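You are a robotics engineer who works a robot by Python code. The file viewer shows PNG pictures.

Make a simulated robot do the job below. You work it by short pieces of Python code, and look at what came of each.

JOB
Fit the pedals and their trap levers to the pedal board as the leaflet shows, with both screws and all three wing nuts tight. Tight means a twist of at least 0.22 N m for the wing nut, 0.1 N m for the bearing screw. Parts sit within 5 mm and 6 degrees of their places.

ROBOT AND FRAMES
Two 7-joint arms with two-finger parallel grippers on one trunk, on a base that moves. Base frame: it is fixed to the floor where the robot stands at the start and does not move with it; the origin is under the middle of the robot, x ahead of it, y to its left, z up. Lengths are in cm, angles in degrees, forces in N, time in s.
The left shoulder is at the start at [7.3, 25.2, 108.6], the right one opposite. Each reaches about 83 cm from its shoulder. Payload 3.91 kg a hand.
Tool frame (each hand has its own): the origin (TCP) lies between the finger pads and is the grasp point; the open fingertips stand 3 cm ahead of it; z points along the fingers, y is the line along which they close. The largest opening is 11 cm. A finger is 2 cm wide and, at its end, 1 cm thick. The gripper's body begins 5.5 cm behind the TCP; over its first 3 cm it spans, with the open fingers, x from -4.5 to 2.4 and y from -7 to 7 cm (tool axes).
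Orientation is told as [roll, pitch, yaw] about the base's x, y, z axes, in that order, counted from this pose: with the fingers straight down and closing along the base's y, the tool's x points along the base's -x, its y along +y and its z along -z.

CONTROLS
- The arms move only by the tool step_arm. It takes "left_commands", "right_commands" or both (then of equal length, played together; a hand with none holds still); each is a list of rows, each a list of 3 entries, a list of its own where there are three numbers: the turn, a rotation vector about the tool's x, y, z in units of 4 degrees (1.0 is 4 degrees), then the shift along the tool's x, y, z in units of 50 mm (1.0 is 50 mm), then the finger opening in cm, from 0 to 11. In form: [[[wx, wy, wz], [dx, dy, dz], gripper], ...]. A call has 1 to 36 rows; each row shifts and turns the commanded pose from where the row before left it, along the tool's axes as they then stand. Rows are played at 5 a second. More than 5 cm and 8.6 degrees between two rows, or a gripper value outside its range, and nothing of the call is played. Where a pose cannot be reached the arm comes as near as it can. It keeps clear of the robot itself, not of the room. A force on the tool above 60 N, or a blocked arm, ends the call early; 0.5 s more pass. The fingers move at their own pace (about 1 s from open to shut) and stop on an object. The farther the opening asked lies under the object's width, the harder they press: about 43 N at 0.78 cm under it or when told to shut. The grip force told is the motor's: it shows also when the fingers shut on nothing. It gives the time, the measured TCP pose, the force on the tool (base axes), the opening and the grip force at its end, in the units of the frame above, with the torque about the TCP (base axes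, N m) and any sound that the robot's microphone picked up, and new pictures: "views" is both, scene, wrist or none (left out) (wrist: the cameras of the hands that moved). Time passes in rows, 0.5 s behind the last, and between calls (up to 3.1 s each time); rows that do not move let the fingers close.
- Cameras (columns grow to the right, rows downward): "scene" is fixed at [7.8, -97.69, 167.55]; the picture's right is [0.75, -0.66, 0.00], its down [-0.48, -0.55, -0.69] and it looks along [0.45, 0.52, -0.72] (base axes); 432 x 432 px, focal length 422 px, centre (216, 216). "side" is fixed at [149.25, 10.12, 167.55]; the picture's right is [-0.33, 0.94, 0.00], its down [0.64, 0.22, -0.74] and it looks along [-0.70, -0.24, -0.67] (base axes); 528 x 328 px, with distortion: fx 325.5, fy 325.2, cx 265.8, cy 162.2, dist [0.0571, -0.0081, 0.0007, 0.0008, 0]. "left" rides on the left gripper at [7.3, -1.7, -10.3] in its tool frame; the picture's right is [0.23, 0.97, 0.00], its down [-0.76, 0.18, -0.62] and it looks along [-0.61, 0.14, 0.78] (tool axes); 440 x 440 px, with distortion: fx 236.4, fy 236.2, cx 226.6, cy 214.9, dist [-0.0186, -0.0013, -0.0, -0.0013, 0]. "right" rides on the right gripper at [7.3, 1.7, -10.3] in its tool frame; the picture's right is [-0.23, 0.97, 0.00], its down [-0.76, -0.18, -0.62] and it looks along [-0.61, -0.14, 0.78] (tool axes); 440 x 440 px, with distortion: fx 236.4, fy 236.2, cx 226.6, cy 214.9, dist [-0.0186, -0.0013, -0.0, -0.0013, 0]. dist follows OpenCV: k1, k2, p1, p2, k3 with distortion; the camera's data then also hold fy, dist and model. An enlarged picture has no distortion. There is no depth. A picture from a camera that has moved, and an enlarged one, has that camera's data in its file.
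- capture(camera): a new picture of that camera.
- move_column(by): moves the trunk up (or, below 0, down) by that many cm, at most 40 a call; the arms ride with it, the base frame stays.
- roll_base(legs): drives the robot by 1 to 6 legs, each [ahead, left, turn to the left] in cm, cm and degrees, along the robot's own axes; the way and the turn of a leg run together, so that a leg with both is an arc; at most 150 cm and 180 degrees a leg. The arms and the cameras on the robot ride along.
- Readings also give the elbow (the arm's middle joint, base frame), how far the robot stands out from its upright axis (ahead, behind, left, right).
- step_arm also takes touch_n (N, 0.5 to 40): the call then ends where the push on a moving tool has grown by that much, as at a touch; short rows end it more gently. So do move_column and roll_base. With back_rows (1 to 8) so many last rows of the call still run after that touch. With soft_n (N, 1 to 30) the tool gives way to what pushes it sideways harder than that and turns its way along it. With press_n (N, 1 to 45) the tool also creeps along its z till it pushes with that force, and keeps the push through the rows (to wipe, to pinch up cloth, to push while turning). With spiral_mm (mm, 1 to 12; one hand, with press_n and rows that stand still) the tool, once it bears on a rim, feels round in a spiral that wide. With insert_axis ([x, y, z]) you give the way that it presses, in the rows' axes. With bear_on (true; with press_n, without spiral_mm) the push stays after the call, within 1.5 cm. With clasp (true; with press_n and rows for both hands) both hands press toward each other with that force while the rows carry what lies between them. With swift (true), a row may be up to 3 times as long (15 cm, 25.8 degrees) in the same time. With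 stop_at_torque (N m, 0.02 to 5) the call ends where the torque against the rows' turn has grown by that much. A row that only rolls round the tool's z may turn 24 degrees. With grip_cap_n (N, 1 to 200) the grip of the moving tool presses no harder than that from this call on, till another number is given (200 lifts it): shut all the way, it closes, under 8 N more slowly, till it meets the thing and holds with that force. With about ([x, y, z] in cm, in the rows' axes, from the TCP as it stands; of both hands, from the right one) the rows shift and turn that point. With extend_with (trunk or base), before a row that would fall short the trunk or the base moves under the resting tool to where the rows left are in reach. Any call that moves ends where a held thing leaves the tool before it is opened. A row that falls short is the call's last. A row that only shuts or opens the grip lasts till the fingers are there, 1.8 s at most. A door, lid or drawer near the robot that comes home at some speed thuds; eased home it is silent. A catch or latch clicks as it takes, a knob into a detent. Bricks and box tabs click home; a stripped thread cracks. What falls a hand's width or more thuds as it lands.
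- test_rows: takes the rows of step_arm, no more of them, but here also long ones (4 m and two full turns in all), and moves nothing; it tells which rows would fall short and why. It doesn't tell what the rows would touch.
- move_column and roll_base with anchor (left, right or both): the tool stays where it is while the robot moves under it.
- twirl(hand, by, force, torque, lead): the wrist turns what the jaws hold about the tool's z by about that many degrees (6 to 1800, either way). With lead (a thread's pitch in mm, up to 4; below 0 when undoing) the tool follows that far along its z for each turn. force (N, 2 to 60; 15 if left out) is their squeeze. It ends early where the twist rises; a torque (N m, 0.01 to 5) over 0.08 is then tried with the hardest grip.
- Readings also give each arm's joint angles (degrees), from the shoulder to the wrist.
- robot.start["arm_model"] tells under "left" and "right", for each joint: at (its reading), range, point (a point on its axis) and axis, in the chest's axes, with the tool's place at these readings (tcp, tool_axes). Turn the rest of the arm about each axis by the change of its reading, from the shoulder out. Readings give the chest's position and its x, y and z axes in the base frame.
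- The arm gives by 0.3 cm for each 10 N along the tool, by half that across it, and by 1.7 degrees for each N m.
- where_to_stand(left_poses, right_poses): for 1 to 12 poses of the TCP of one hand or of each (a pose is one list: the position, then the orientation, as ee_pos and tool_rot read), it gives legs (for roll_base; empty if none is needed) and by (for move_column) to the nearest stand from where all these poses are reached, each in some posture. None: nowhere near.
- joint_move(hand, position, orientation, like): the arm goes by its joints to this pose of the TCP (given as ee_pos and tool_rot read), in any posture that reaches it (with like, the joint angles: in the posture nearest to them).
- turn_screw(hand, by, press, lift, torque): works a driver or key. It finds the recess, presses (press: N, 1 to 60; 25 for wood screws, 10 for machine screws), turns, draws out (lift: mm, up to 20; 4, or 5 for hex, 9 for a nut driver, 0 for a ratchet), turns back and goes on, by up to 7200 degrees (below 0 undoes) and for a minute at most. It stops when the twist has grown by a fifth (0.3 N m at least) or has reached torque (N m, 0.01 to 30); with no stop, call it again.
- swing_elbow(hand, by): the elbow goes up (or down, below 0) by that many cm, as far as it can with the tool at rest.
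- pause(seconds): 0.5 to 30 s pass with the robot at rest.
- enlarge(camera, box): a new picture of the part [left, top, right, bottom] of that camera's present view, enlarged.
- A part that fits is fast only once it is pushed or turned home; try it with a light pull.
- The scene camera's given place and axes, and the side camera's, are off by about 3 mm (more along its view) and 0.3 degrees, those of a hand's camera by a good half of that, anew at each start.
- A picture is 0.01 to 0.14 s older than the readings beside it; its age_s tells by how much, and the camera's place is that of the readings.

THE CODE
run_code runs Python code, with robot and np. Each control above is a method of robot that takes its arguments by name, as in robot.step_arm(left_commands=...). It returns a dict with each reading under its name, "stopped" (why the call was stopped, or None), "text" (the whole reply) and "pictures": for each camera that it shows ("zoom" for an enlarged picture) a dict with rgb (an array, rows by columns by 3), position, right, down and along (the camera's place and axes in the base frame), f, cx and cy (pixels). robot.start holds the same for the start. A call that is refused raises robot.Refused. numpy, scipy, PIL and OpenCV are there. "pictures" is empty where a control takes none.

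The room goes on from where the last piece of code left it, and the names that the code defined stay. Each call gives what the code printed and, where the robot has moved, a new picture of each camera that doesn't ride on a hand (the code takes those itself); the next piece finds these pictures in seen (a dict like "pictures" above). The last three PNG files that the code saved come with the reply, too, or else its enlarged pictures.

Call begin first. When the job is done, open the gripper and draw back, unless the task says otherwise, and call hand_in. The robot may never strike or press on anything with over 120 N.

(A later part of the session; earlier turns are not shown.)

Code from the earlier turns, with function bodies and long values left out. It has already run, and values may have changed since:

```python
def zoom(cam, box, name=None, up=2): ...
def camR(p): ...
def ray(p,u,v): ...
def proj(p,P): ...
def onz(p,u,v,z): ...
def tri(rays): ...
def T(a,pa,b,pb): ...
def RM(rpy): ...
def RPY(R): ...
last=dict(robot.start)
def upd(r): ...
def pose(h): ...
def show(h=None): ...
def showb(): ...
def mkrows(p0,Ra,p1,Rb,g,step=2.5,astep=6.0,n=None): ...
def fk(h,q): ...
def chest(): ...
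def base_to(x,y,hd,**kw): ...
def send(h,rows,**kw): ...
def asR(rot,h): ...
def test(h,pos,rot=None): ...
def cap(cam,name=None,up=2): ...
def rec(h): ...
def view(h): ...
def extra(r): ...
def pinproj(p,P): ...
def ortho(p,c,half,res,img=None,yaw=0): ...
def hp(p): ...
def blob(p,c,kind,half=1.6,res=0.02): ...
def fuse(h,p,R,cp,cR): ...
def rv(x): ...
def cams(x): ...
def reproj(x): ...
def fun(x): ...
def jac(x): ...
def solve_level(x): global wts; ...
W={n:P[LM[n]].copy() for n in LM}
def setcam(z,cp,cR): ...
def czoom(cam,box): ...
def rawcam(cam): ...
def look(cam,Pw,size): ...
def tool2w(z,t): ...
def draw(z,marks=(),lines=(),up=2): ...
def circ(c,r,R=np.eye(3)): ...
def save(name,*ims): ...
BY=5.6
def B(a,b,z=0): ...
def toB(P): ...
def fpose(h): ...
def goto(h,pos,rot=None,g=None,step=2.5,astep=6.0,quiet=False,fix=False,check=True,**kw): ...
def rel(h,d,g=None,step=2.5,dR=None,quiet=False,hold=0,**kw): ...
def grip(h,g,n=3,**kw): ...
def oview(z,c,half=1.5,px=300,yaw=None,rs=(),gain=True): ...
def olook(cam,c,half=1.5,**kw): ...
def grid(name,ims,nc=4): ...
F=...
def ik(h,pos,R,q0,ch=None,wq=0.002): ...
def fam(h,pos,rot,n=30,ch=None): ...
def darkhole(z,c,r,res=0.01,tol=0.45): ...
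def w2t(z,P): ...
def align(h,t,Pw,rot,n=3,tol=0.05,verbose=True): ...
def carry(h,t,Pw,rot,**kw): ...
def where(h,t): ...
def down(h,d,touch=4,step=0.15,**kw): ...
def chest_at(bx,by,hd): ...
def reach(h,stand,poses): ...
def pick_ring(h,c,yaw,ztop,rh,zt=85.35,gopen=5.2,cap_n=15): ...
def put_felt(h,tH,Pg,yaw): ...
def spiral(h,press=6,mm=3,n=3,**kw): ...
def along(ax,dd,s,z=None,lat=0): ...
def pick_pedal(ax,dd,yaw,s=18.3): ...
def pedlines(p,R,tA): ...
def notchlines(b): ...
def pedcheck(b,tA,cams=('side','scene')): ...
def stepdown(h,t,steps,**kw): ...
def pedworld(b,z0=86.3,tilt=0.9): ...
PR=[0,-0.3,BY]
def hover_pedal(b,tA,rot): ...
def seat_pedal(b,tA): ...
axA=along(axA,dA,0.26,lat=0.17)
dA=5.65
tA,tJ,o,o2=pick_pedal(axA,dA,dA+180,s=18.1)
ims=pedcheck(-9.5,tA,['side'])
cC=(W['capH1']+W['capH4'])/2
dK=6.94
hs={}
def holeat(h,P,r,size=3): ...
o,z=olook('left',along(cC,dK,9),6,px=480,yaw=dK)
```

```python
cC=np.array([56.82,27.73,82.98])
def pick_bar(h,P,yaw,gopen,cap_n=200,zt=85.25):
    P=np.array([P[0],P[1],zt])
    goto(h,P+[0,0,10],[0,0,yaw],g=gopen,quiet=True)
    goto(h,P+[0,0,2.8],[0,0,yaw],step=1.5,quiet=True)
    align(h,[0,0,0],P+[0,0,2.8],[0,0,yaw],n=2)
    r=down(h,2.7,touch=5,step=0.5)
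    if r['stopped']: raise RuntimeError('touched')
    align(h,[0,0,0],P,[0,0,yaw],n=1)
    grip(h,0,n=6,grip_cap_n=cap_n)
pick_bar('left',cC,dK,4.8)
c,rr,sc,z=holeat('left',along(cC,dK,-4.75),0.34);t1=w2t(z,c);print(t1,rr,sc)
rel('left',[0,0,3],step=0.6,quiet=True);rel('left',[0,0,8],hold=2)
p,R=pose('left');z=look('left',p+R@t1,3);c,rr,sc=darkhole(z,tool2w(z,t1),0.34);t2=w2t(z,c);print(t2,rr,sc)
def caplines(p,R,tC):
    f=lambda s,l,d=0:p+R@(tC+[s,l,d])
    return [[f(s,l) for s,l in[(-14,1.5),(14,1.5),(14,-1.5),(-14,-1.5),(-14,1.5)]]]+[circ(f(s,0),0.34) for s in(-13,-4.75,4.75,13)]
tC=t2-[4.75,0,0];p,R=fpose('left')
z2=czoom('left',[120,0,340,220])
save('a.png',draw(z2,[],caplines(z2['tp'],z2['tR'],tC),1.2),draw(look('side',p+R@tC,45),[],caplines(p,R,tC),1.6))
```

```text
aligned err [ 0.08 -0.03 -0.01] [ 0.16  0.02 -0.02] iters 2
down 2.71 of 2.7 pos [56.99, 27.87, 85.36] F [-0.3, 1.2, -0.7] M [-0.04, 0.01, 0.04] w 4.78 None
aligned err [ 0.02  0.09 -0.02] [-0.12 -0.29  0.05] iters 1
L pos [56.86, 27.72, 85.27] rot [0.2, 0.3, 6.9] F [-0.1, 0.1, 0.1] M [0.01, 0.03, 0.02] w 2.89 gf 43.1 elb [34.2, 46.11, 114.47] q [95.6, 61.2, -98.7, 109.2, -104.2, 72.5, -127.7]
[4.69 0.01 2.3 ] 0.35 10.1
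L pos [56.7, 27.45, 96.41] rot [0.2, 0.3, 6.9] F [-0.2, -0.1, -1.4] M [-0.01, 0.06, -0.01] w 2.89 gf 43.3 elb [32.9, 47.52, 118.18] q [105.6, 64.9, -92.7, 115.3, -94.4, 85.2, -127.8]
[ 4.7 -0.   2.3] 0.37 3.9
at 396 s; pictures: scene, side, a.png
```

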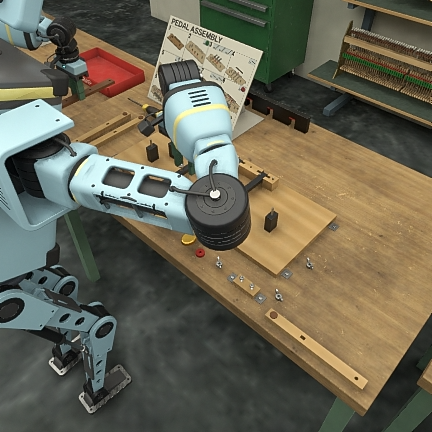

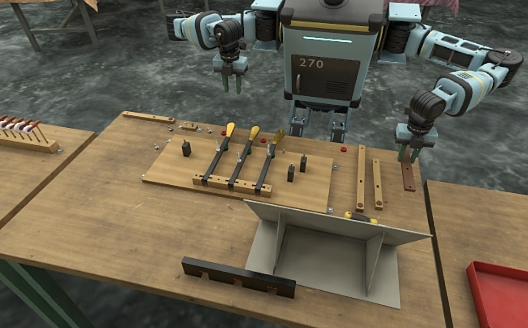

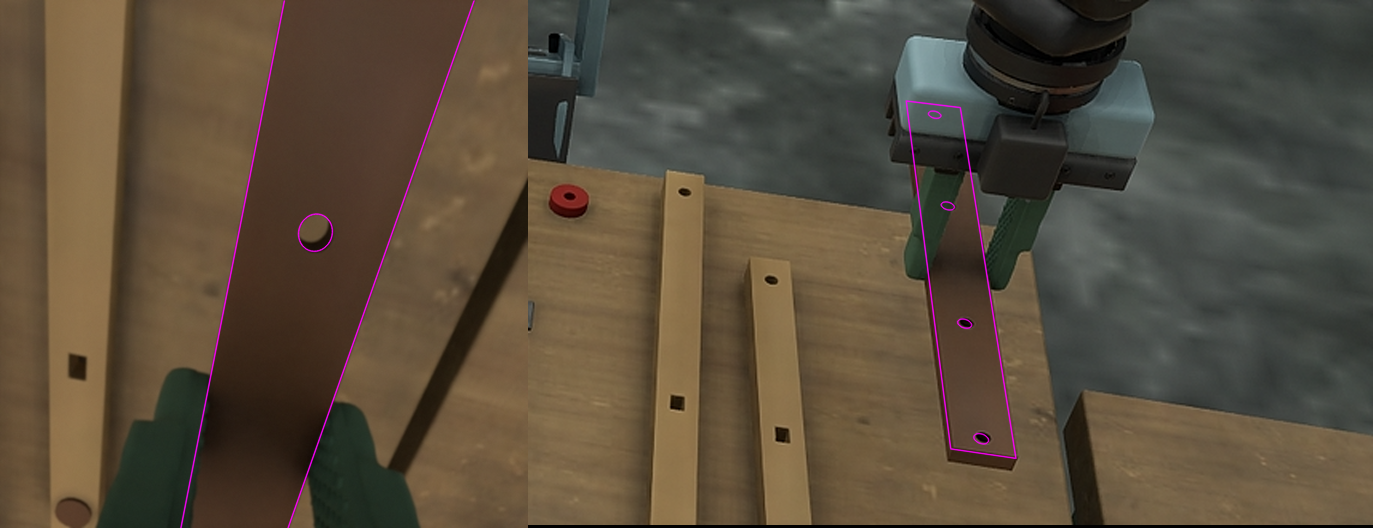

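```python
tCb=tC+[0,0,1.0]
goto('left',[58,15,103],[0,0,BY+90],quiet=True)
r=base_to(26,-40,5.6)
CR=[0,0,BY+90]
carry('left',tCb,B(0,0,99),CR,quiet=True)
carry('left',tCb,B(0,0,88.1),CR,step=1.2,quiet=True)
align('left',tCb,B(-0.02,-0.02,88.05),CR);show('left')
p,R=fpose('left')
pins=[circ(F[k],0.25) for k in('pinL','pinR')]
zs=look('side',B(0,0,88),32)
z2=look('left',B(0,-5,88),8)
save('a.png',draw(zs,[],caplines(p,R,tC)+pins,2));save('b.png',draw(z2,[],caplines(z2['tp'],z2['tR'],tC)+[[B(a,b,86.98) for a,b in[(-1.58,-1.07),(1.58,-1.07),(1.58,-8.43),(-1.58,-8.43),(-1.58,-1.07)]],circ(F['holeR'],0.33)],1.3))
```

```text
base [25.71, -39.75, 5.6] chest [28.55, -39.59, 120.1] [0.9331, 0.0893, -0.3482] trunk [-45.1, 6.3] out [48.8, 28.0, 53.9, 63.3]
aligned err [ 0.    0.02 -0.07] [-0.03  0.03  0.08] iters 0
L pos [79.15, -26.5, 91.45] rot [0.1, -0.1, 95.5] F [-0.1, 0.5, -0.4] M [-0.01, 0.04, 0.01] w 2.89 gf 43.1 elb [59.15, -3.41, 114.76] q [102.4, 18.9, -93.4, 78.5, -96.2, 82.7, -29.8]
at 408 s; pictures: scene, side, a.png, b.png
```

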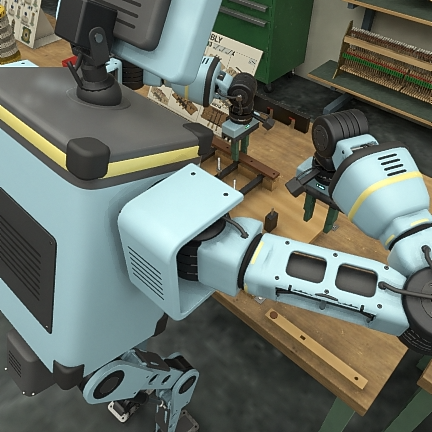

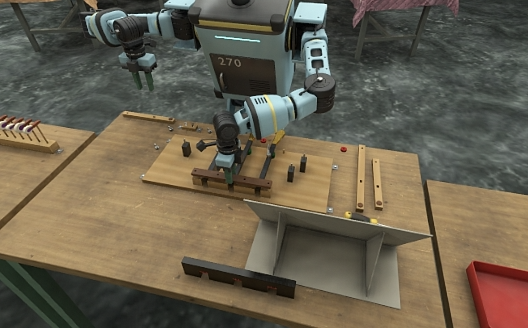

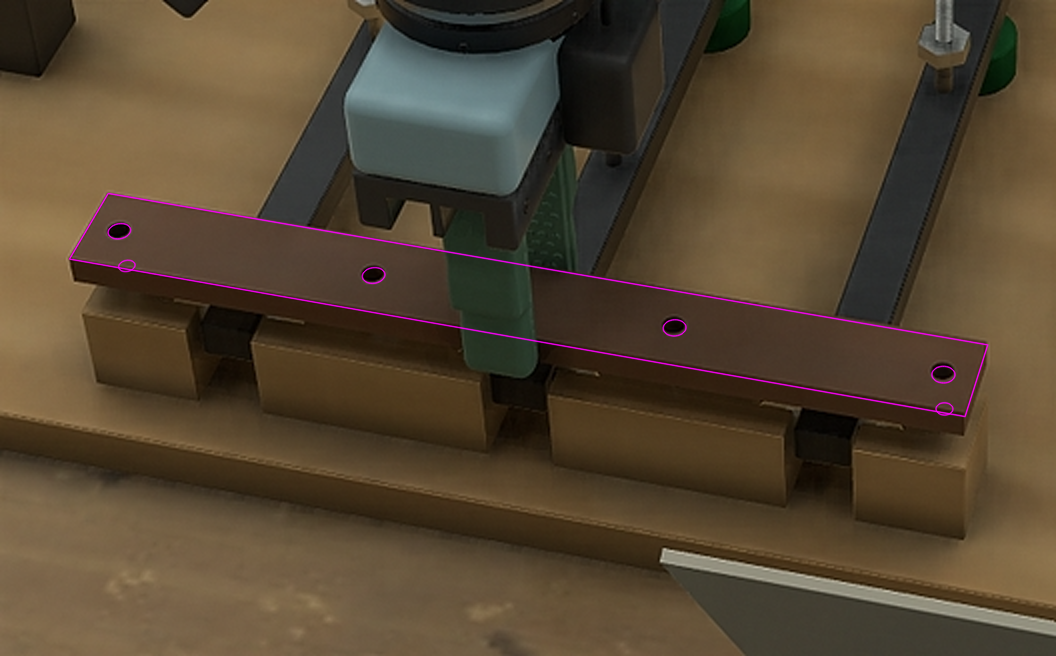

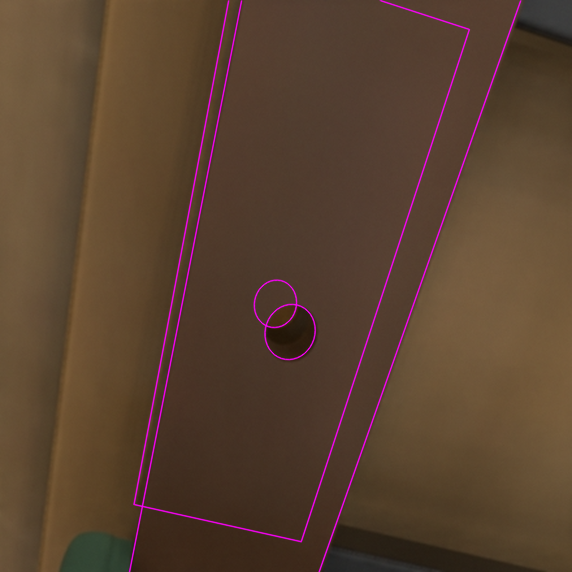

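```python
r=down('left',1.3,touch=4,step=0.12)
p,R=fpose('left');print(toB(p+R@tCb),last['left_tool_rot'])
zs=look('side',B(0,0,88),32)
save('a.png',draw(zs,[],caplines(p,R,tC),2)[150:600])
```

```text
>> stopped in row 11 (left hand): the force on the tool changed by as much as was asked; the commanded pose now lies on the row's line, as far along as the tool got
down 1.39 of 1.3 pos [79.19, -26.61, 90.06] F [0.5, 1.2, -0.3] M [-0.12, 0.01, 0.0] w 2.89 stopped in row 11 (left hand): the force on the tool changed by as much as was asked; the commanded pose now lies on the row's line, as far along as the tool got
[-0.04 -0.08 86.79] [0.1, 0.2, 95.4]
at 410 s; pictures: scene, side, a.png
```

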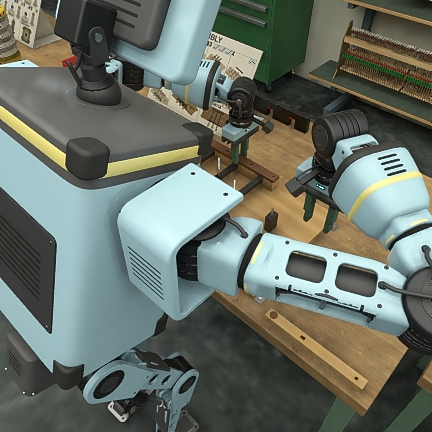

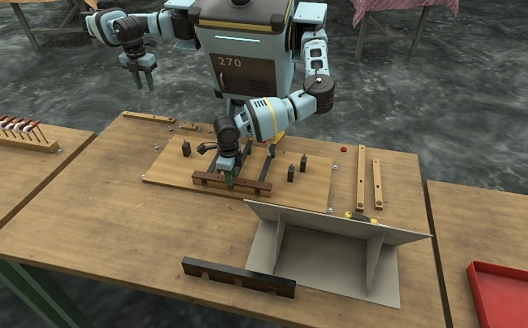

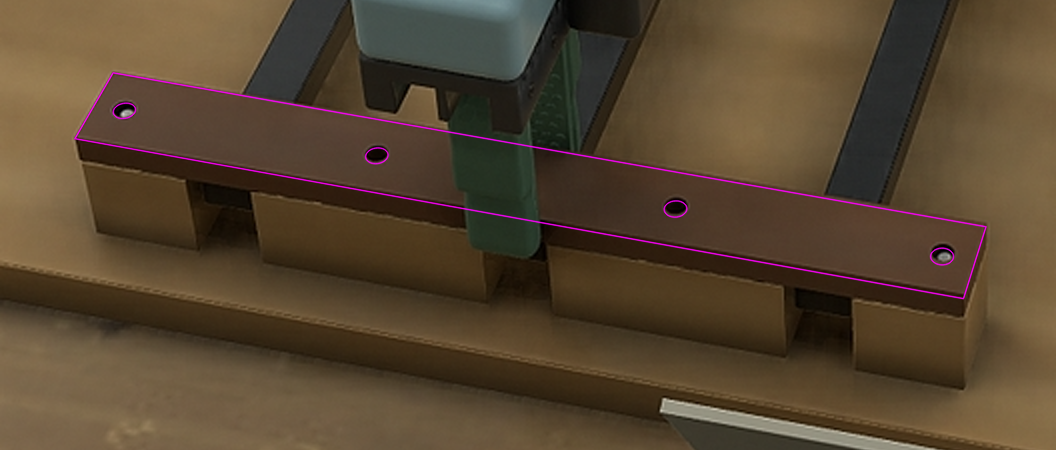

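```python
grip('left',4.8,n=3)
rel('left',[0,0,8],quiet=True)
c,rr,sc,z=holeat('left',B(0,-4.75,87.93),0.34);print('capR',toB(c),rr,sc);i0=oview(z,B(0,-4.75,87.93),0.8,px=300,rs=[0.34])
goto('left',[66,-8,108],[0,0,BY+45],quiet=True)
r=base_to(17,-34,5.6)
S1=W['sc1'].copy();S2=W['sc2'].copy()
goto('right',[57,-59,95],[0,0,BY],g=4,fix=True)
o1,z1=olook('right',(S1+S2)/2,3,px=450)
goto('right',[46,-58.8,93],[0,0,BY],g=7,fix=True)
z2=look('right',(S1+S2)/2-[0,0,0.5],6)
save('a.png',i0,o1,draw(z2,[S1,S2],up=1.3))
```

```text
L pos [79.19, -26.6, 90.06] rot [0.1, 0.2, 95.4] F [-0.1, -0.3, -0.5] M [-0.03, -0.01, -0.03] w 4.75 gf 0.0 elb [59.23, -3.61, 114.11] q [101.8, 18.6, -94.8, 77.6, -96.2, 80.8, -30.1]
capR [ 0.04 -4.7  87.93] 0.35 7.0
base [17.25, -33.83, 5.1] chest [19.93, -33.88, 120.32] [0.9346, 0.0875, -0.3448] trunk [-45.3, 6.1] out [48.6, 28.0, 58.8, 63.4]
R pos [56.92, -59.11, 94.9] rot [-0.1, -0.2, 5.5] F [1.0, -0.5, 0.2] M [0.01, -0.02, 0.01] w 3.97 gf 0.1 elb [42.31, -86.27, 115.46] q [93.8, 65.8, -82.9, 128.2, 80.0, -88.1, 62.0]
Traceback (most recent call last):
  File "code49", line 10, in <module>
    goto('right',[46,-58.8,93],[0,0,BY],g=7,fix=True)
    ~~~~^^^^^^^^^^^^^^^^^^^^^^^^^^^^^^^^^^^^^^^^^^^^^
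  File "code19", line 14, in goto
    if 'every row' not in t: raise RuntimeError('unreachable '+t)
                             ^^^^^^^^^^^^^^^^^^^^^^^^^^^^^^^^^^^^
RuntimeError: unreachable right hand would fall short: row 4 (row 4: joint 4 at its end (1 is at the shoulder); short by 2.7 cm and 0.0 degrees; the last pose is in reach with the trunk moved by 5.0 cm; with extend_with the robot looks for a place from which the rows are in reach)
at 419 s; pictures: scene, side, 857_zoom.png, 867_zoom.png
```

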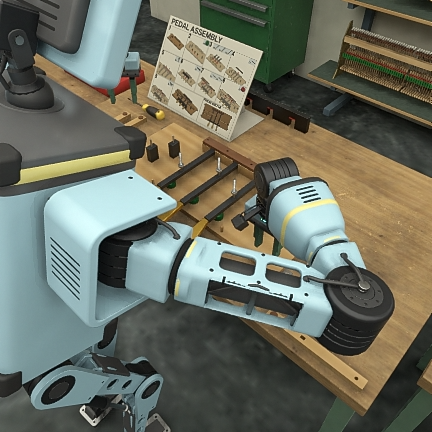

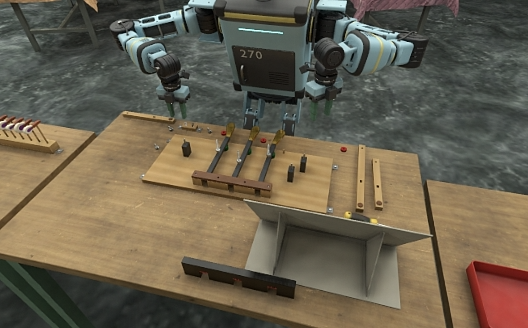

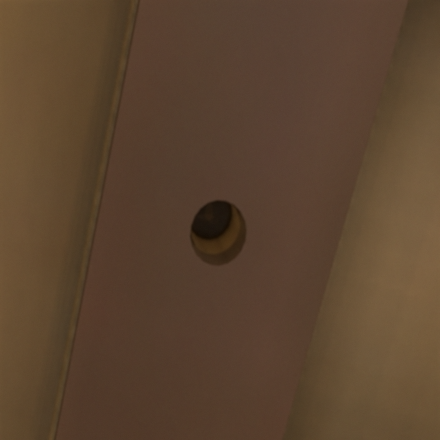

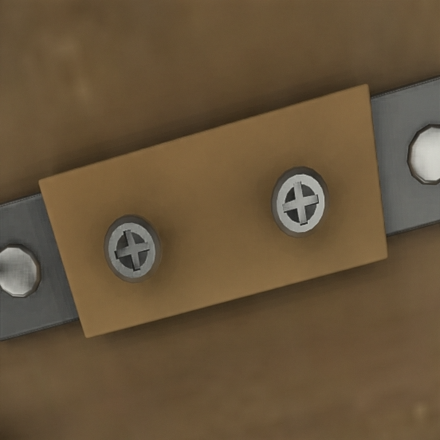

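```python
goto('right',[58,-59,102],[0,0,BY],quiet=True)
r=base_to(9,-34,5.6)
goto('right',[46,-58.8,90],[0,0,BY],g=7,fix=True)
z2=look('right',(S1+S2)/2-[0,0,0.5],6)
save('a.png',draw(z1,[S1,S2],up=1.5),draw(z2,[S1,S2],up=1.5))
```

```text
base [9.41, -34.07, 5.3] chest [11.61, -34.09, 120.43] [0.936, 0.0875, -0.341] trunk [-45.4, 6.0] out [48.6, 28.0, 58.8, 60.9]
R pos [46.06, -58.79, 89.96] rot [0.0, -0.1, 5.5] F [0.1, 0.9, 0.9] M [-0.02, 0.0, 0.01] w 6.96 gf 0.0 elb [33.48, -86.67, 113.28] q [85.2, 65.9, -84.3, 130.9, 71.3, -83.9, 65.3]
at 424 s; pictures: scene, side, a.png
```

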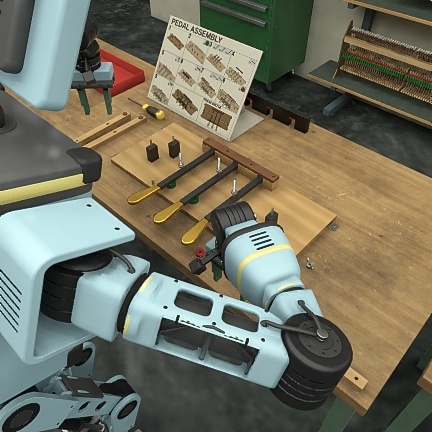

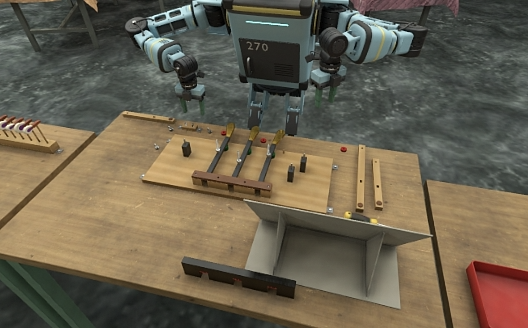

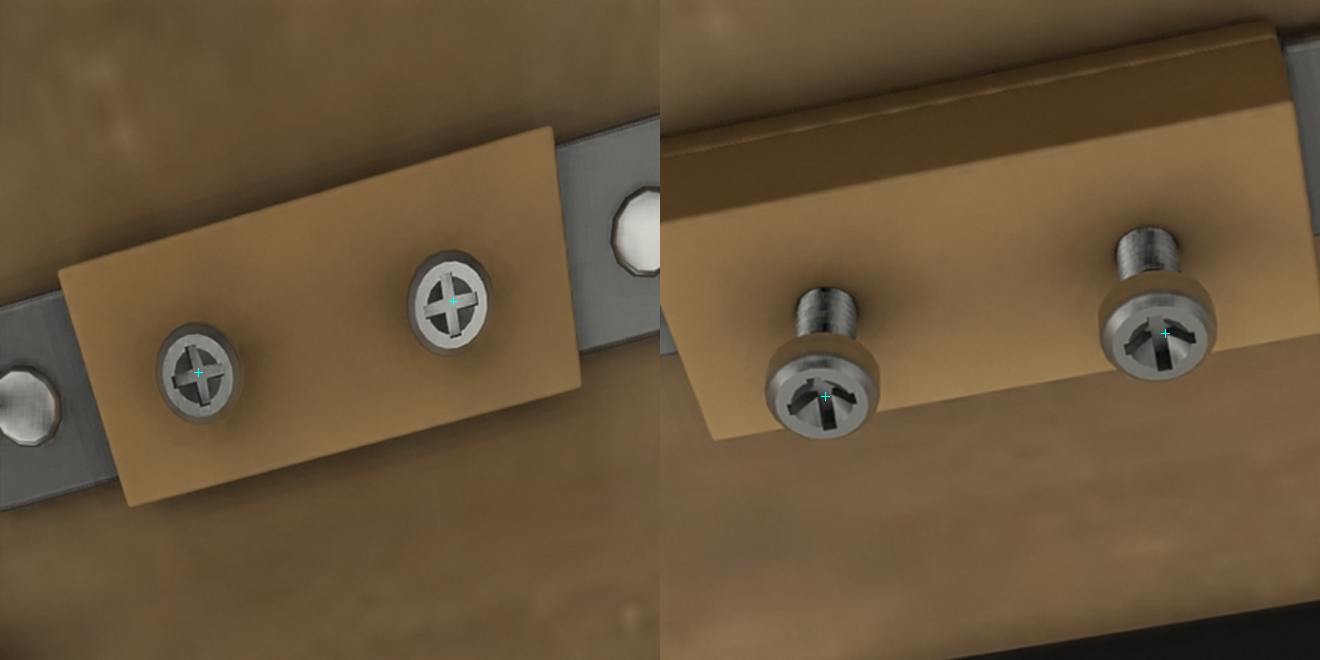

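```python
def T2(za,pa,zb,pb,s=1.5): return tri([ray(za,pa[0]/s,pa[1]/s),ray(zb,pb[0]/s,pb[1]/s)])
a=T2(z1,(451,301),z2,(500,341));b=T2(z1,(199,374),z2,(164,401));print(a,b,T2(z1,(552,127),z2,(633,101)),T2(z1,(129,505),z2,(54,440)))
S1=a[0];S2=b[0]
save('a.png',oview(z1,S1,1,px=300,rs=[0.5]),draw(z2,[],[circ(S1-[0,0,dz],r) for dz,r in[(0,0.4),(0.1,0.5),(0.4,0.5),(1.45,0.28)]],1.2))
```

```text
(array([ 51.03, -57.26,  85.  ]), [0.01, 0.01]) (array([ 51.36, -60.42,  84.96]), [0.01, 0.01]) (array([ 49.56, -55.81,  83.52]), [0.01, 0.01]) (array([ 52.87, -61.87,  83.59]), [0.02, 0.02])
at 424 s; pictures: a.png
```

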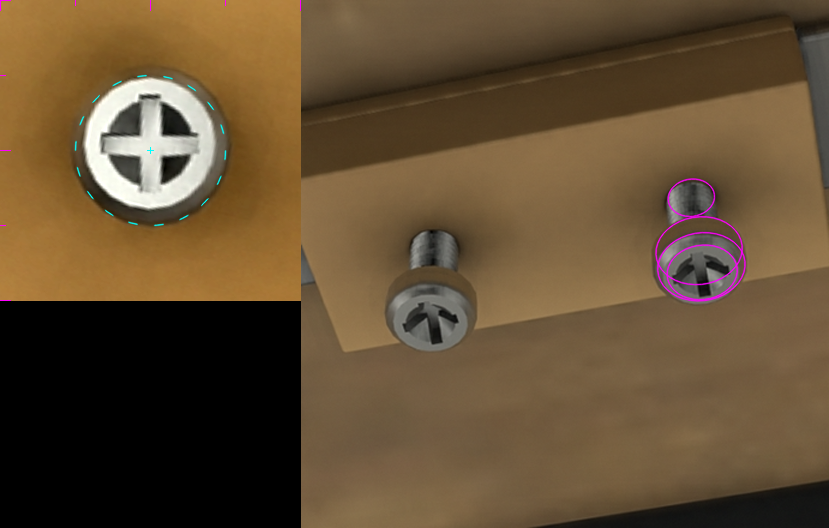

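```python
def pick_screw(S,yaw=BY):
    h='right';P=np.array([S[0],S[1],87.15])
    goto(h,P+[0,0,4],[0,0,yaw],g=2.2,quiet=True)
    goto(h,P+[0,0,1.2],[0,0,yaw],step=1,quiet=True)
    align(h,[0,0,0],P+[0,0,1.2],[0,0,yaw],n=2)
    r=down(h,1.2,touch=4,step=0.3)
    if r['stopped']: raise RuntimeError('touched')
    align(h,[0,0,0],P,[0,0,yaw],n=2)
    z=look(h,S,3.5);i0=draw(z,[],[circ(S,0.42)],1)
    grip(h,0,n=6,grip_cap_n=25)
    z=look(h,S,3.5);tS=w2t(z,S);print('head in hand',tS);i1=draw(z,[],[circ(S,0.42)],1)
    rel(h,[0,0,2.4],step=0.3,touch_n=6);rel(h,[0,0,5],quiet=True)
    return tS,i0,i1
def screwpic(tS,h='right',Ls=2.7,up=1):
    p,R=pose(h);z=look(h,p+R@(tS+[0,0,1.3]),4)
    return z,draw(z,[],[circ(tool2w(z,tS+[0,0,d]),r,z['tR']) for d,r in[(0,0.42),(Ls,0.28)]],up)
tS,i0,i1=pick_screw(np.array([51.04,-57.24,84.98]))
z,i2=screwpic(tS)
zs=look('side',where('right',tS),8);zc=look('scene',where('right',tS),8)
save('a.png',i0,i1,i2);save('b.png',draw(zs,up=1.3),draw(zc,up=1))
```

```text
aligned err [ 0.04  0.03 -0.01] [0.02 0.02 0.04] iters 2
down 1.33 of 1.2 pos [51.03, -57.21, 87.02] F [0.3, -0.2, -0.2] M [-0.03, 0.04, 0.0] w 2.14 None
aligned err [-0.01 -0.03  0.04] [-0.02 -0.01  0.06] iters 0
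R pos [51.03, -57.21, 87.02] rot [-0.1, 0.0, 5.6] F [0.9, 0.1, -0.3] M [0.01, -0.01, 0.03] w 0.97 gf 24.0 elb [36.49, -83.99, 111.57] q [85.6, 58.5, -85.8, 118.9, 70.7, -81.8, 61.2]
head in hand [ 0.01 -0.04  2.12]
R pos [51.09, -57.25, 89.43] rot [-0.1, 0.0, 5.5] F [0.2, 0.3, 0.7] M [0.02, -0.03, 0.0] w 0.97 gf 24.2 elb [36.74, -84.09, 112.33] q [87.5, 59.1, -84.0, 120.5, 73.2, -84.4, 61.4]
at 433 s; pictures: scene, side, a.png, b.png
```

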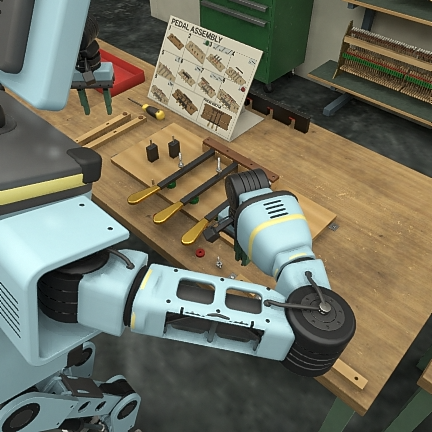

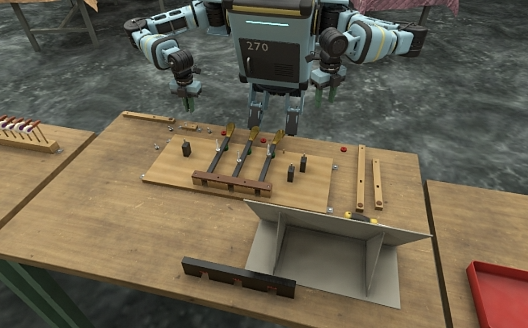

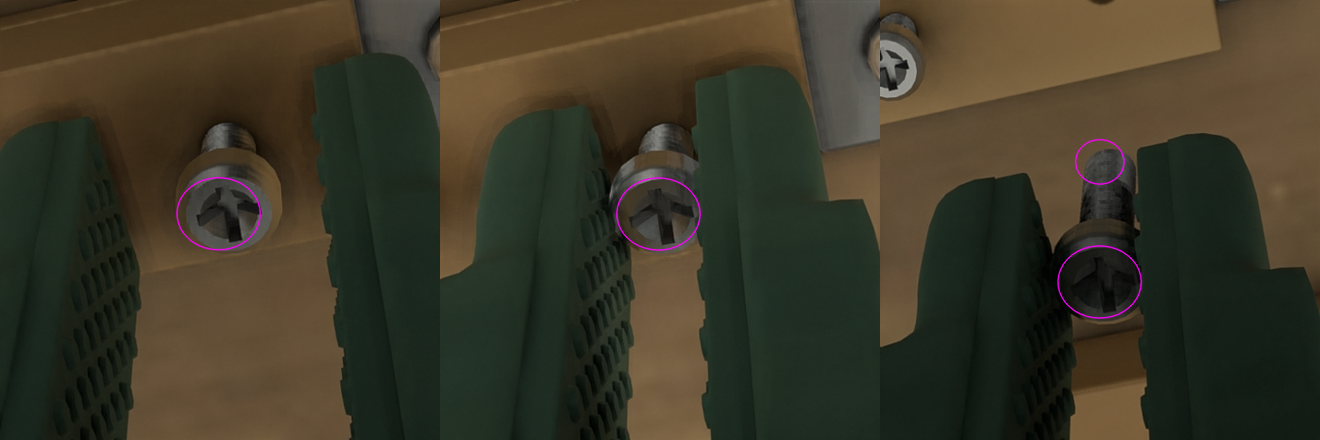

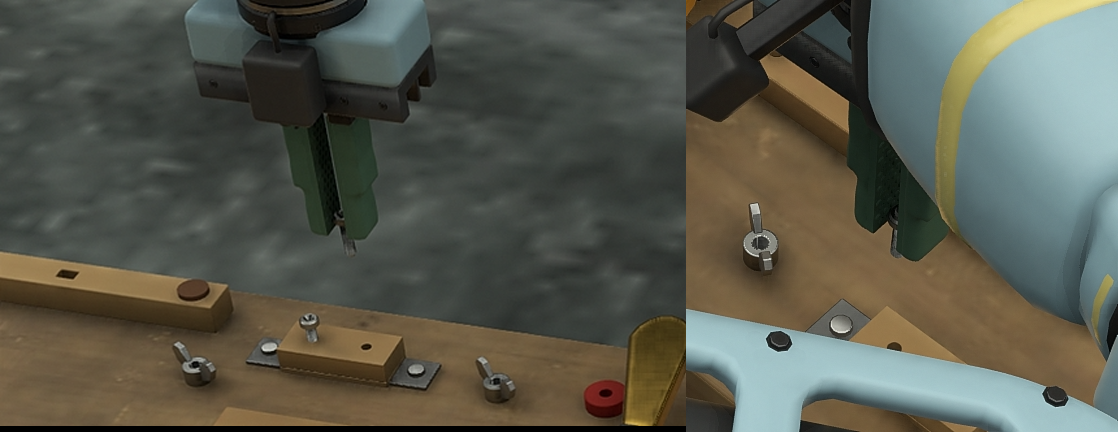

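```python
P,e=tri([ray(zs,350/1.3,252/1.3),ray(zc,897-686,255)]);print('tip by fixed cams',w2t(z,P),e)
p,R=pose('right');z=look('right',p+R@[0,0,3.6],3)
ims=[]
for Ls in [2.4,2.6]:
    im=draw(z,[],[circ(tool2w(z,np.array([0.0,0.02,2.12+d])),r,z['tR']) for d,r in[(0,0.42),(Ls,0.28)]],1.5)
    ims.append(np.clip(im.astype(float)*1.7,0,255).astype(np.uint8))
save('a.png',*ims)
```

```text
tip by fixed cams [0.01 0.04 4.59] [0.03, 0.03]
at 433 s; pictures: a.png
```

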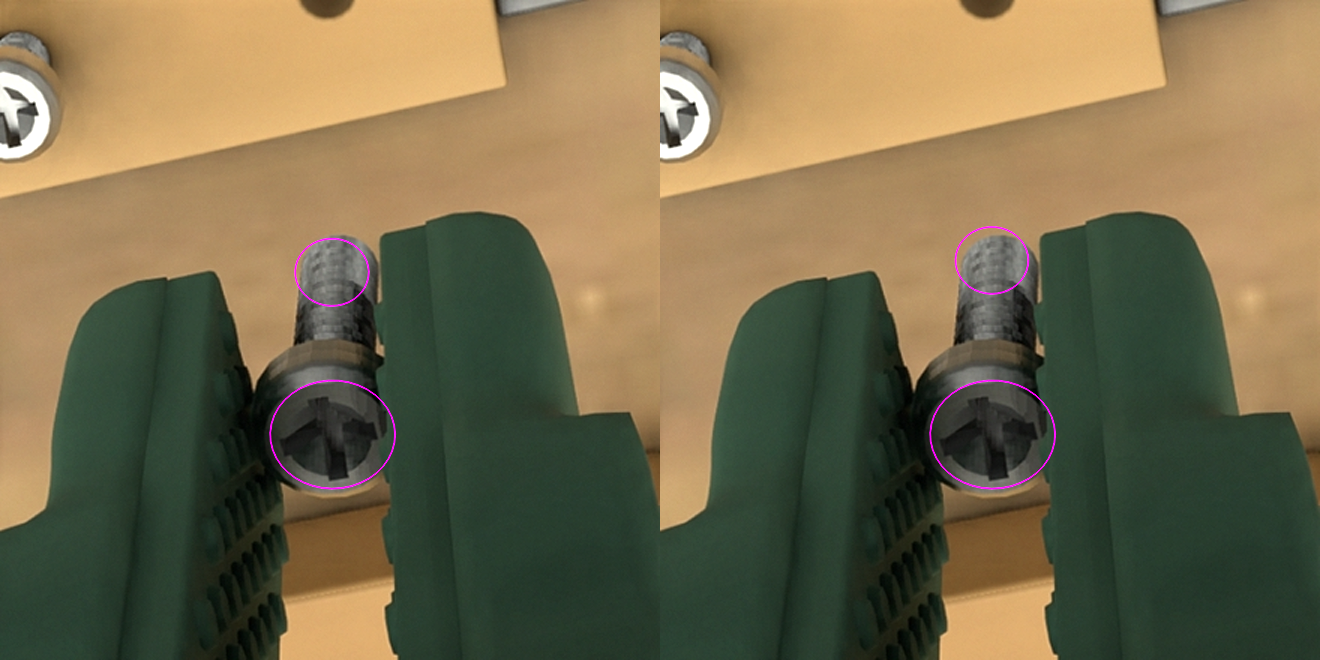

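```python
tT=np.array([0.0,0.06,4.55]);ZC=87.9
goto('right',[56,-56,104],[0,0,BY],quiet=True)
r=base_to(27,-27,10)
def servo(h,t,meas,dz,n=4,tol=0.03):
    """meas() -> (target point in this picture's world estimate, picture); put tool point t dz above it"""
    for i in range(n+1):
        P,z=meas();e=P+[0,0,dz]-tool2w(z,t)
        print('  servo err',np.round(e,3))
        if i==n or np.linalg.norm(e[:2])<tol: break
        rel(h,[e[0],e[1],e[2] if abs(e[2])>0.12 else 0],quiet=True)
    return P,z
def screw_hover(b,bref,tT):
    h='right';Hh=B(0,b,ZC);Hr=B(0,bref,ZC)
    carry(h,tT,Hh+[0,0,10],[0,0,BY],quiet=True)
    carry(h,tT,Hh+[0,0,2.0],[0,0,BY],step=1.5,quiet=True)
    align(h,tT,Hh+[0,0,2.0],[0,0,BY],n=1)
    c1,r1,s1,za=holeat(h,Hh,0.34);c2,r2,s2,zb=holeat(h,Hr,0.34);print(toB(c1),r1,s1,toB(c2),r2,s2)
    d=c1-c2
    rel(h,c1+[0,0,0.3]-tool2w(za,tT),step=0.6,quiet=True)
    def meas():
        c,rr,sc,z=holeat(h,Hr,0.34);return c+d,z
    P,z=servo(h,tT,meas,0.3)
    z3=look(h,P,3)
    return draw(za,[c1],[circ(c1,r1)],1),draw(zb,[c2],[circ(c2,r2)],1),draw(z3,[],[circ(P,0.34)],1),meas
i1,i2,i3,meas=screw_hover(4.75,-4.75,tT)
save('a.png',i1,i2,i3)
```

```text
base [26.14, -27.58, 9.9] chest [28.64, -26.76, 120.32] [0.9265, 0.1614, -0.3398] trunk [-45.5, 6.0] out [50.2, 28.0, 58.8, 57.4]
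aligned err [-0.12  0.   -0.04] [-0.23 -0.07  0.13] iters 1
[ 0.11  4.83 87.9 ] 0.35 4.8 [ 0.09 -4.7  87.9 ] 0.35 8.6
  servo err [ 0.1  -0.11 -0.  ]
  servo err [-0.07  0.08  0.1 ]
  servo err [-0.03  0.06  0.02]
  servo err [-0.02  0.05  0.02]
  servo err [ 0.03 -0.09 -0.13]
at 445 s; pictures: scene, side, a.png
```

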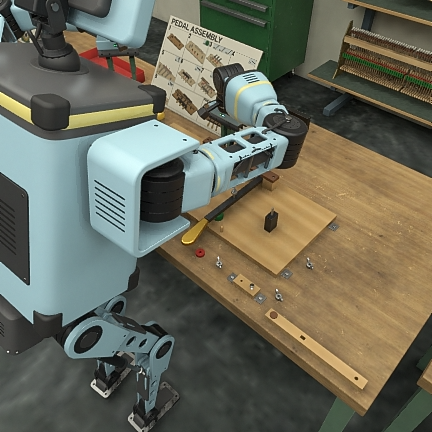

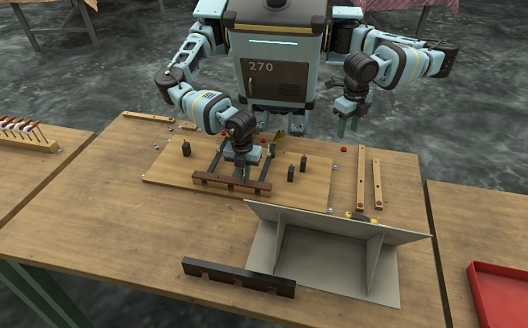

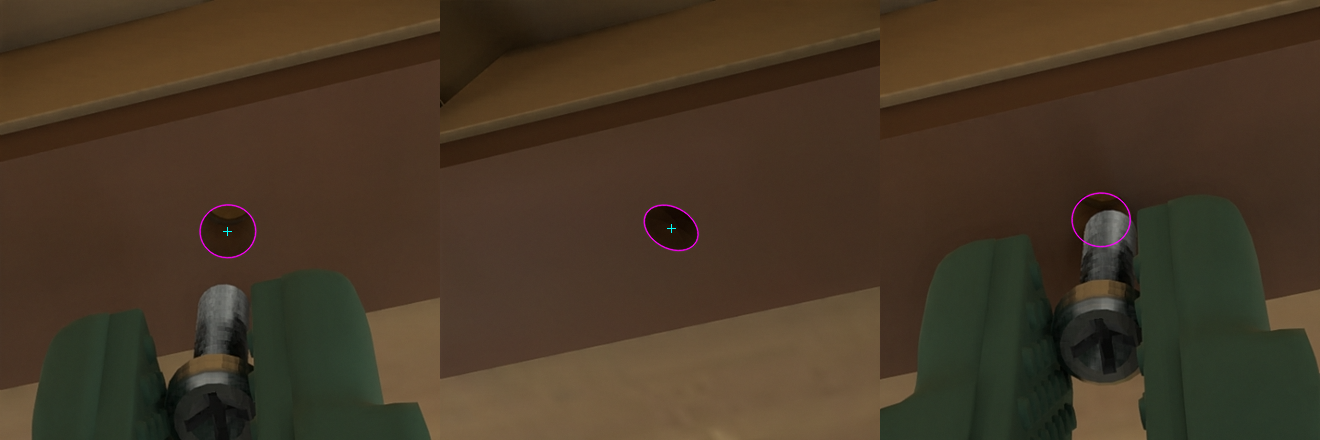

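```python
def scstate(tT,meas,h='right'):
    P,z=meas();e=P-tool2w(z,tT);print('hole-tip',np.round(e,3),'F',last[h+'_force'],'M',last[h+'_moment']);return e,P
rel('right',[0.02,-0.06,-0.2],quiet=True);e,P=scstate(tT,meas)
ia=draw(look('right',P,3),[],[circ(P,0.34)],1)
r=down('right',1.3,touch=2.5,step=0.1);e,P=scstate(tT,meas)
save('a.png',ia,draw(look('right',P,3),[],[circ(P,0.34)],1),draw(look('side',P,8),up=2)[110:550,300:750])
```

```text
hole-tip [ 0.03 -0.   -0.03] F [-0.4, 0.0, 0.3] M [0.01, -0.02, 0.0]
down 1.12 of 1.3 pos [78.78, -21.81, 91.32] F [-0.3, -0.5, 0.9] M [-0.05, 0.01, 0.02] w 0.97 None
hole-tip [ 0.12 -0.03  1.18] F [-0.3, -0.5, 0.9] M [-0.05, 0.01, 0.02]
at 448 s; pictures: scene, side, a.png
```

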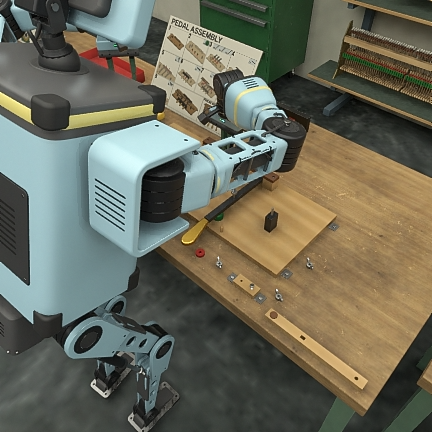

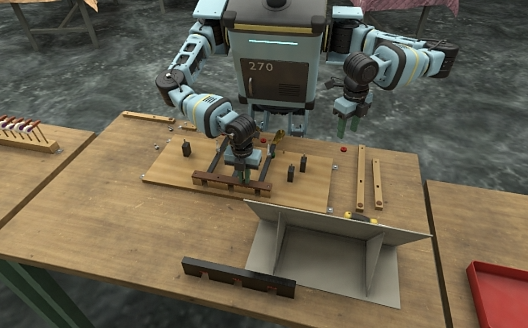

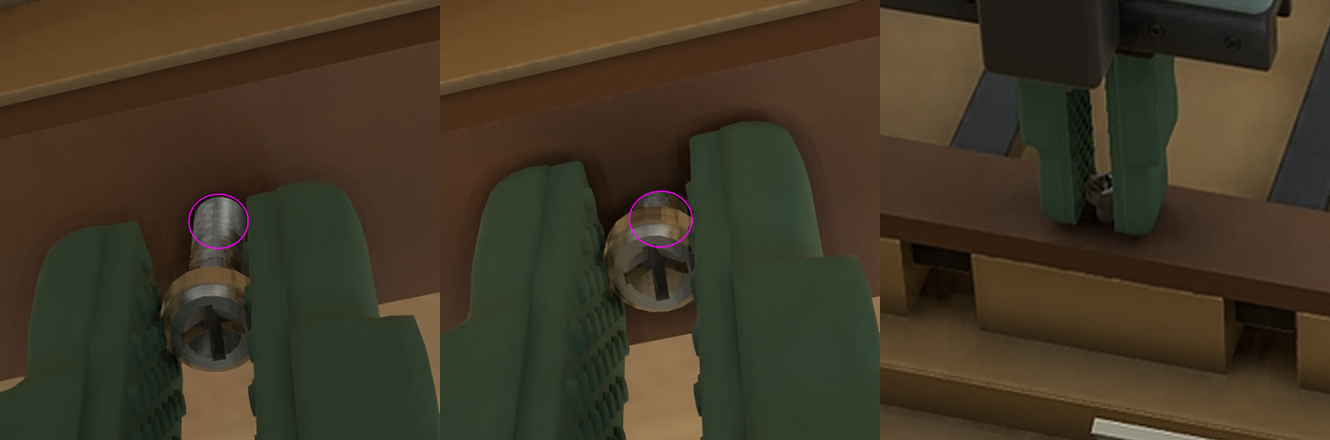

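```python
rel('right',[0.08,-0.02,0],quiet=True)
r=down('right',0.25,touch=2.5,step=0.05);e,P=scstate(tT,meas)
grip('right',2.2,n=3)
rel('right',[0,0,5],step=1,quiet=True)
za=look('right',P+[0,0,0.8],3.5);zs=look('side',P,8)
save('a.png',draw(za,[],[circ(P+[0,0,dz],0.42) for dz in(0.9,1.3)]+[circ(P,0.34)],1.3),draw(zs,[P+[0,0,1.3]],up=3)[200:772,500:1072])
```

```text
>> stopped in row 5 (right hand): the force on the tool changed by as much as was asked; the commanded pose now lies on the row's line, as far along as the tool got
down 0.29 of 0.25 pos [78.95, -21.75, 90.98] F [0.4, 0.5, 0.4] M [0.02, 0.0, -0.02] w 0.95 stopped in row 5 (right hand): the force on the tool changed by as much as was asked; the commanded pose now lies on the row's line, as far along as the tool got
hole-tip [-0.08 -0.09  1.43] F [0.4, 0.5, 0.4] M [0.02, 0.0, -0.02]
R pos [78.93, -21.99, 90.98] rot [0.2, 0.0, 5.4] F [-0.7, 0.4, 0.6] M [-0.01, -0.03, -0.01] w 2.14 gf 0.1 elb [67.07, -50.25, 112.08] q [95.3, 13.2, -85.6, 76.7, 76.3, -87.6, 67.6]
at 452 s; pictures: scene, side, a.png
```

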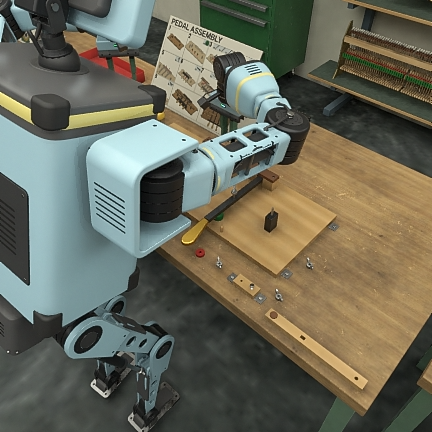

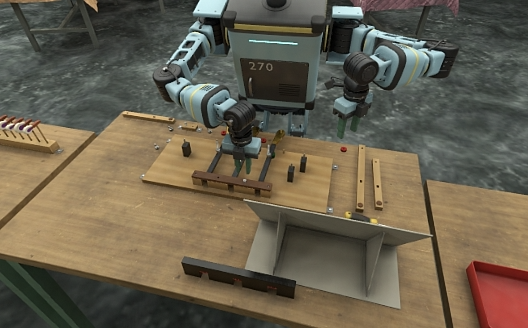

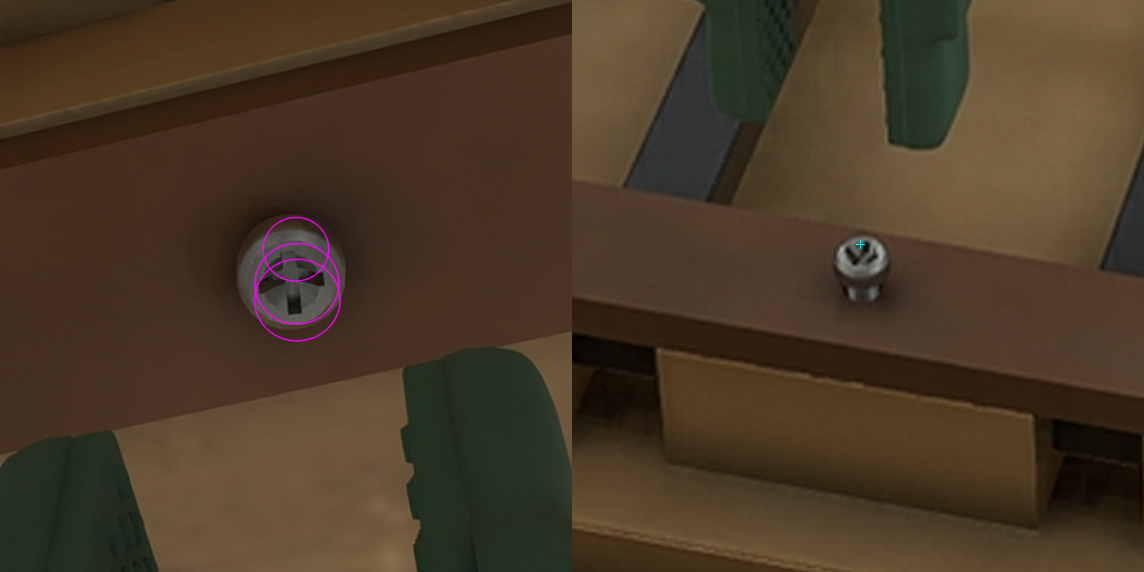

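```python
goto('right',[76,-30,104],[0,0,BY],quiet=True)
goto('right',[68,-50,104],[0,0,BY],quiet=True)
r=base_to(9,-35,5.6)
tS,i0,i1=pick_screw(np.array([51.36,-60.41,84.98]))
p,R=pose('right');z=look('right',p+R@[0,0,3.6],3)
im=draw(z,[],[circ(tool2w(z,np.array([tS[0],0.02,tS[2]+d])),r,z['tR']) for d,r in[(0,0.42),(2.42,0.3)]],1.5)
save('a.png',i1,np.clip(im.astype(float)*1.7,0,255).astype(np.uint8))
```

```text
base [8.81, -34.89, 5.6] chest [11.39, -34.45, 120.58] [0.9376, 0.0898, -0.336] trunk [-45.6, 5.8] out [48.5, 28.0, 58.7, 61.7]
aligned err [-0.   -0.02 -0.01] [ 0.33  0.29 -0.02] iters 2
down 1.08 of 1.2 pos [51.31, -60.41, 87.26] F [0.1, 0.7, 0.5] M [0.0, 0.0, -0.01] w 2.14 None
aligned err [-0.03  0.18  0.06] [-0.15 -0.12  0.04] iters 2
R pos [51.45, -60.58, 87.19] rot [-0.2, 0.3, 5.6] F [0.0, -0.8, 0.1] M [-0.03, 0.0, 0.0] w 0.98 gf 24.2 elb [34.82, -85.77, 111.84] q [82.8, 62.2, -83.1, 117.9, 71.1, -81.2, 56.3]
head in hand [0.01 0.23 2.16]
R pos [51.4, -60.46, 89.57] rot [-0.2, 0.3, 5.6] F [0.4, 0.4, -1.2] M [-0.03, 0.02, -0.01] w 0.98 gf 24.0 elb [34.87, -86.05, 112.77] q [84.8, 63.0, -81.4, 119.7, 73.6, -84.0, 56.6]
at 469 s; pictures: scene, side, a.png
```

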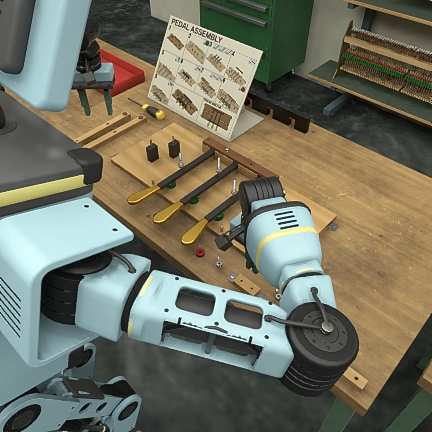

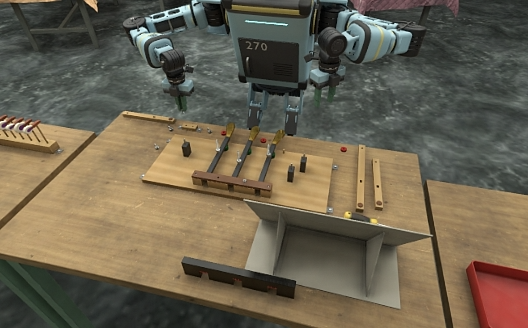

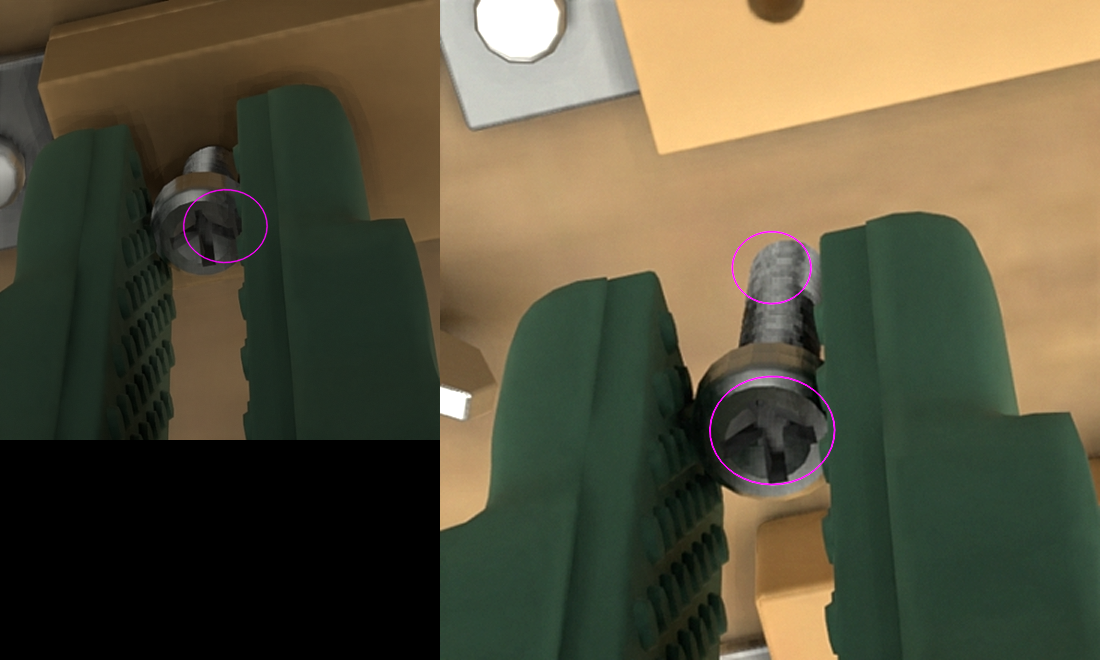

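```python
tT=np.array([-0.04,0.13,4.57])
goto('right',[56,-56,104],[0,0,BY],quiet=True)
r=base_to(26,-30,8)
def servo(h,t,meas,dz,n=4,tol=0.04,gain=0.7):
    for i in range(n+1):
        P,z=meas();e=P+[0,0,dz]-tool2w(z,t)
        print('  servo err',np.round(e,3))
        if i==n or np.linalg.norm(e[:2])<tol: break
        rel(h,[gain*e[0],gain*e[1],e[2] if abs(e[2])>0.15 else 0],quiet=True)
    return P,z
i1,i2,i3,meas=screw_hover(-4.75,-13,tT)
save('a.png',i1,i2,i3)
```

```text
base [26.09, -29.71, 8.1] chest [28.45, -29.55, 120.52] [0.9324, 0.1295, -0.3374] trunk [-45.6, 5.9] out [49.9, 28.0, 58.8, 57.3]
aligned err [ 0.09 -0.02  0.04] [ 0.1  -0.18 -0.09] iters 1
[-0.07 -4.76 87.9 ] 0.35 5.0 [ -0.07 -13.    87.9 ] 0.33 5.8
  servo err [ 0.02 -0.1  -0.14]
  servo err [ 0.03 -0.01 -0.12]
at 479 s; pictures: scene, side, a.png
```

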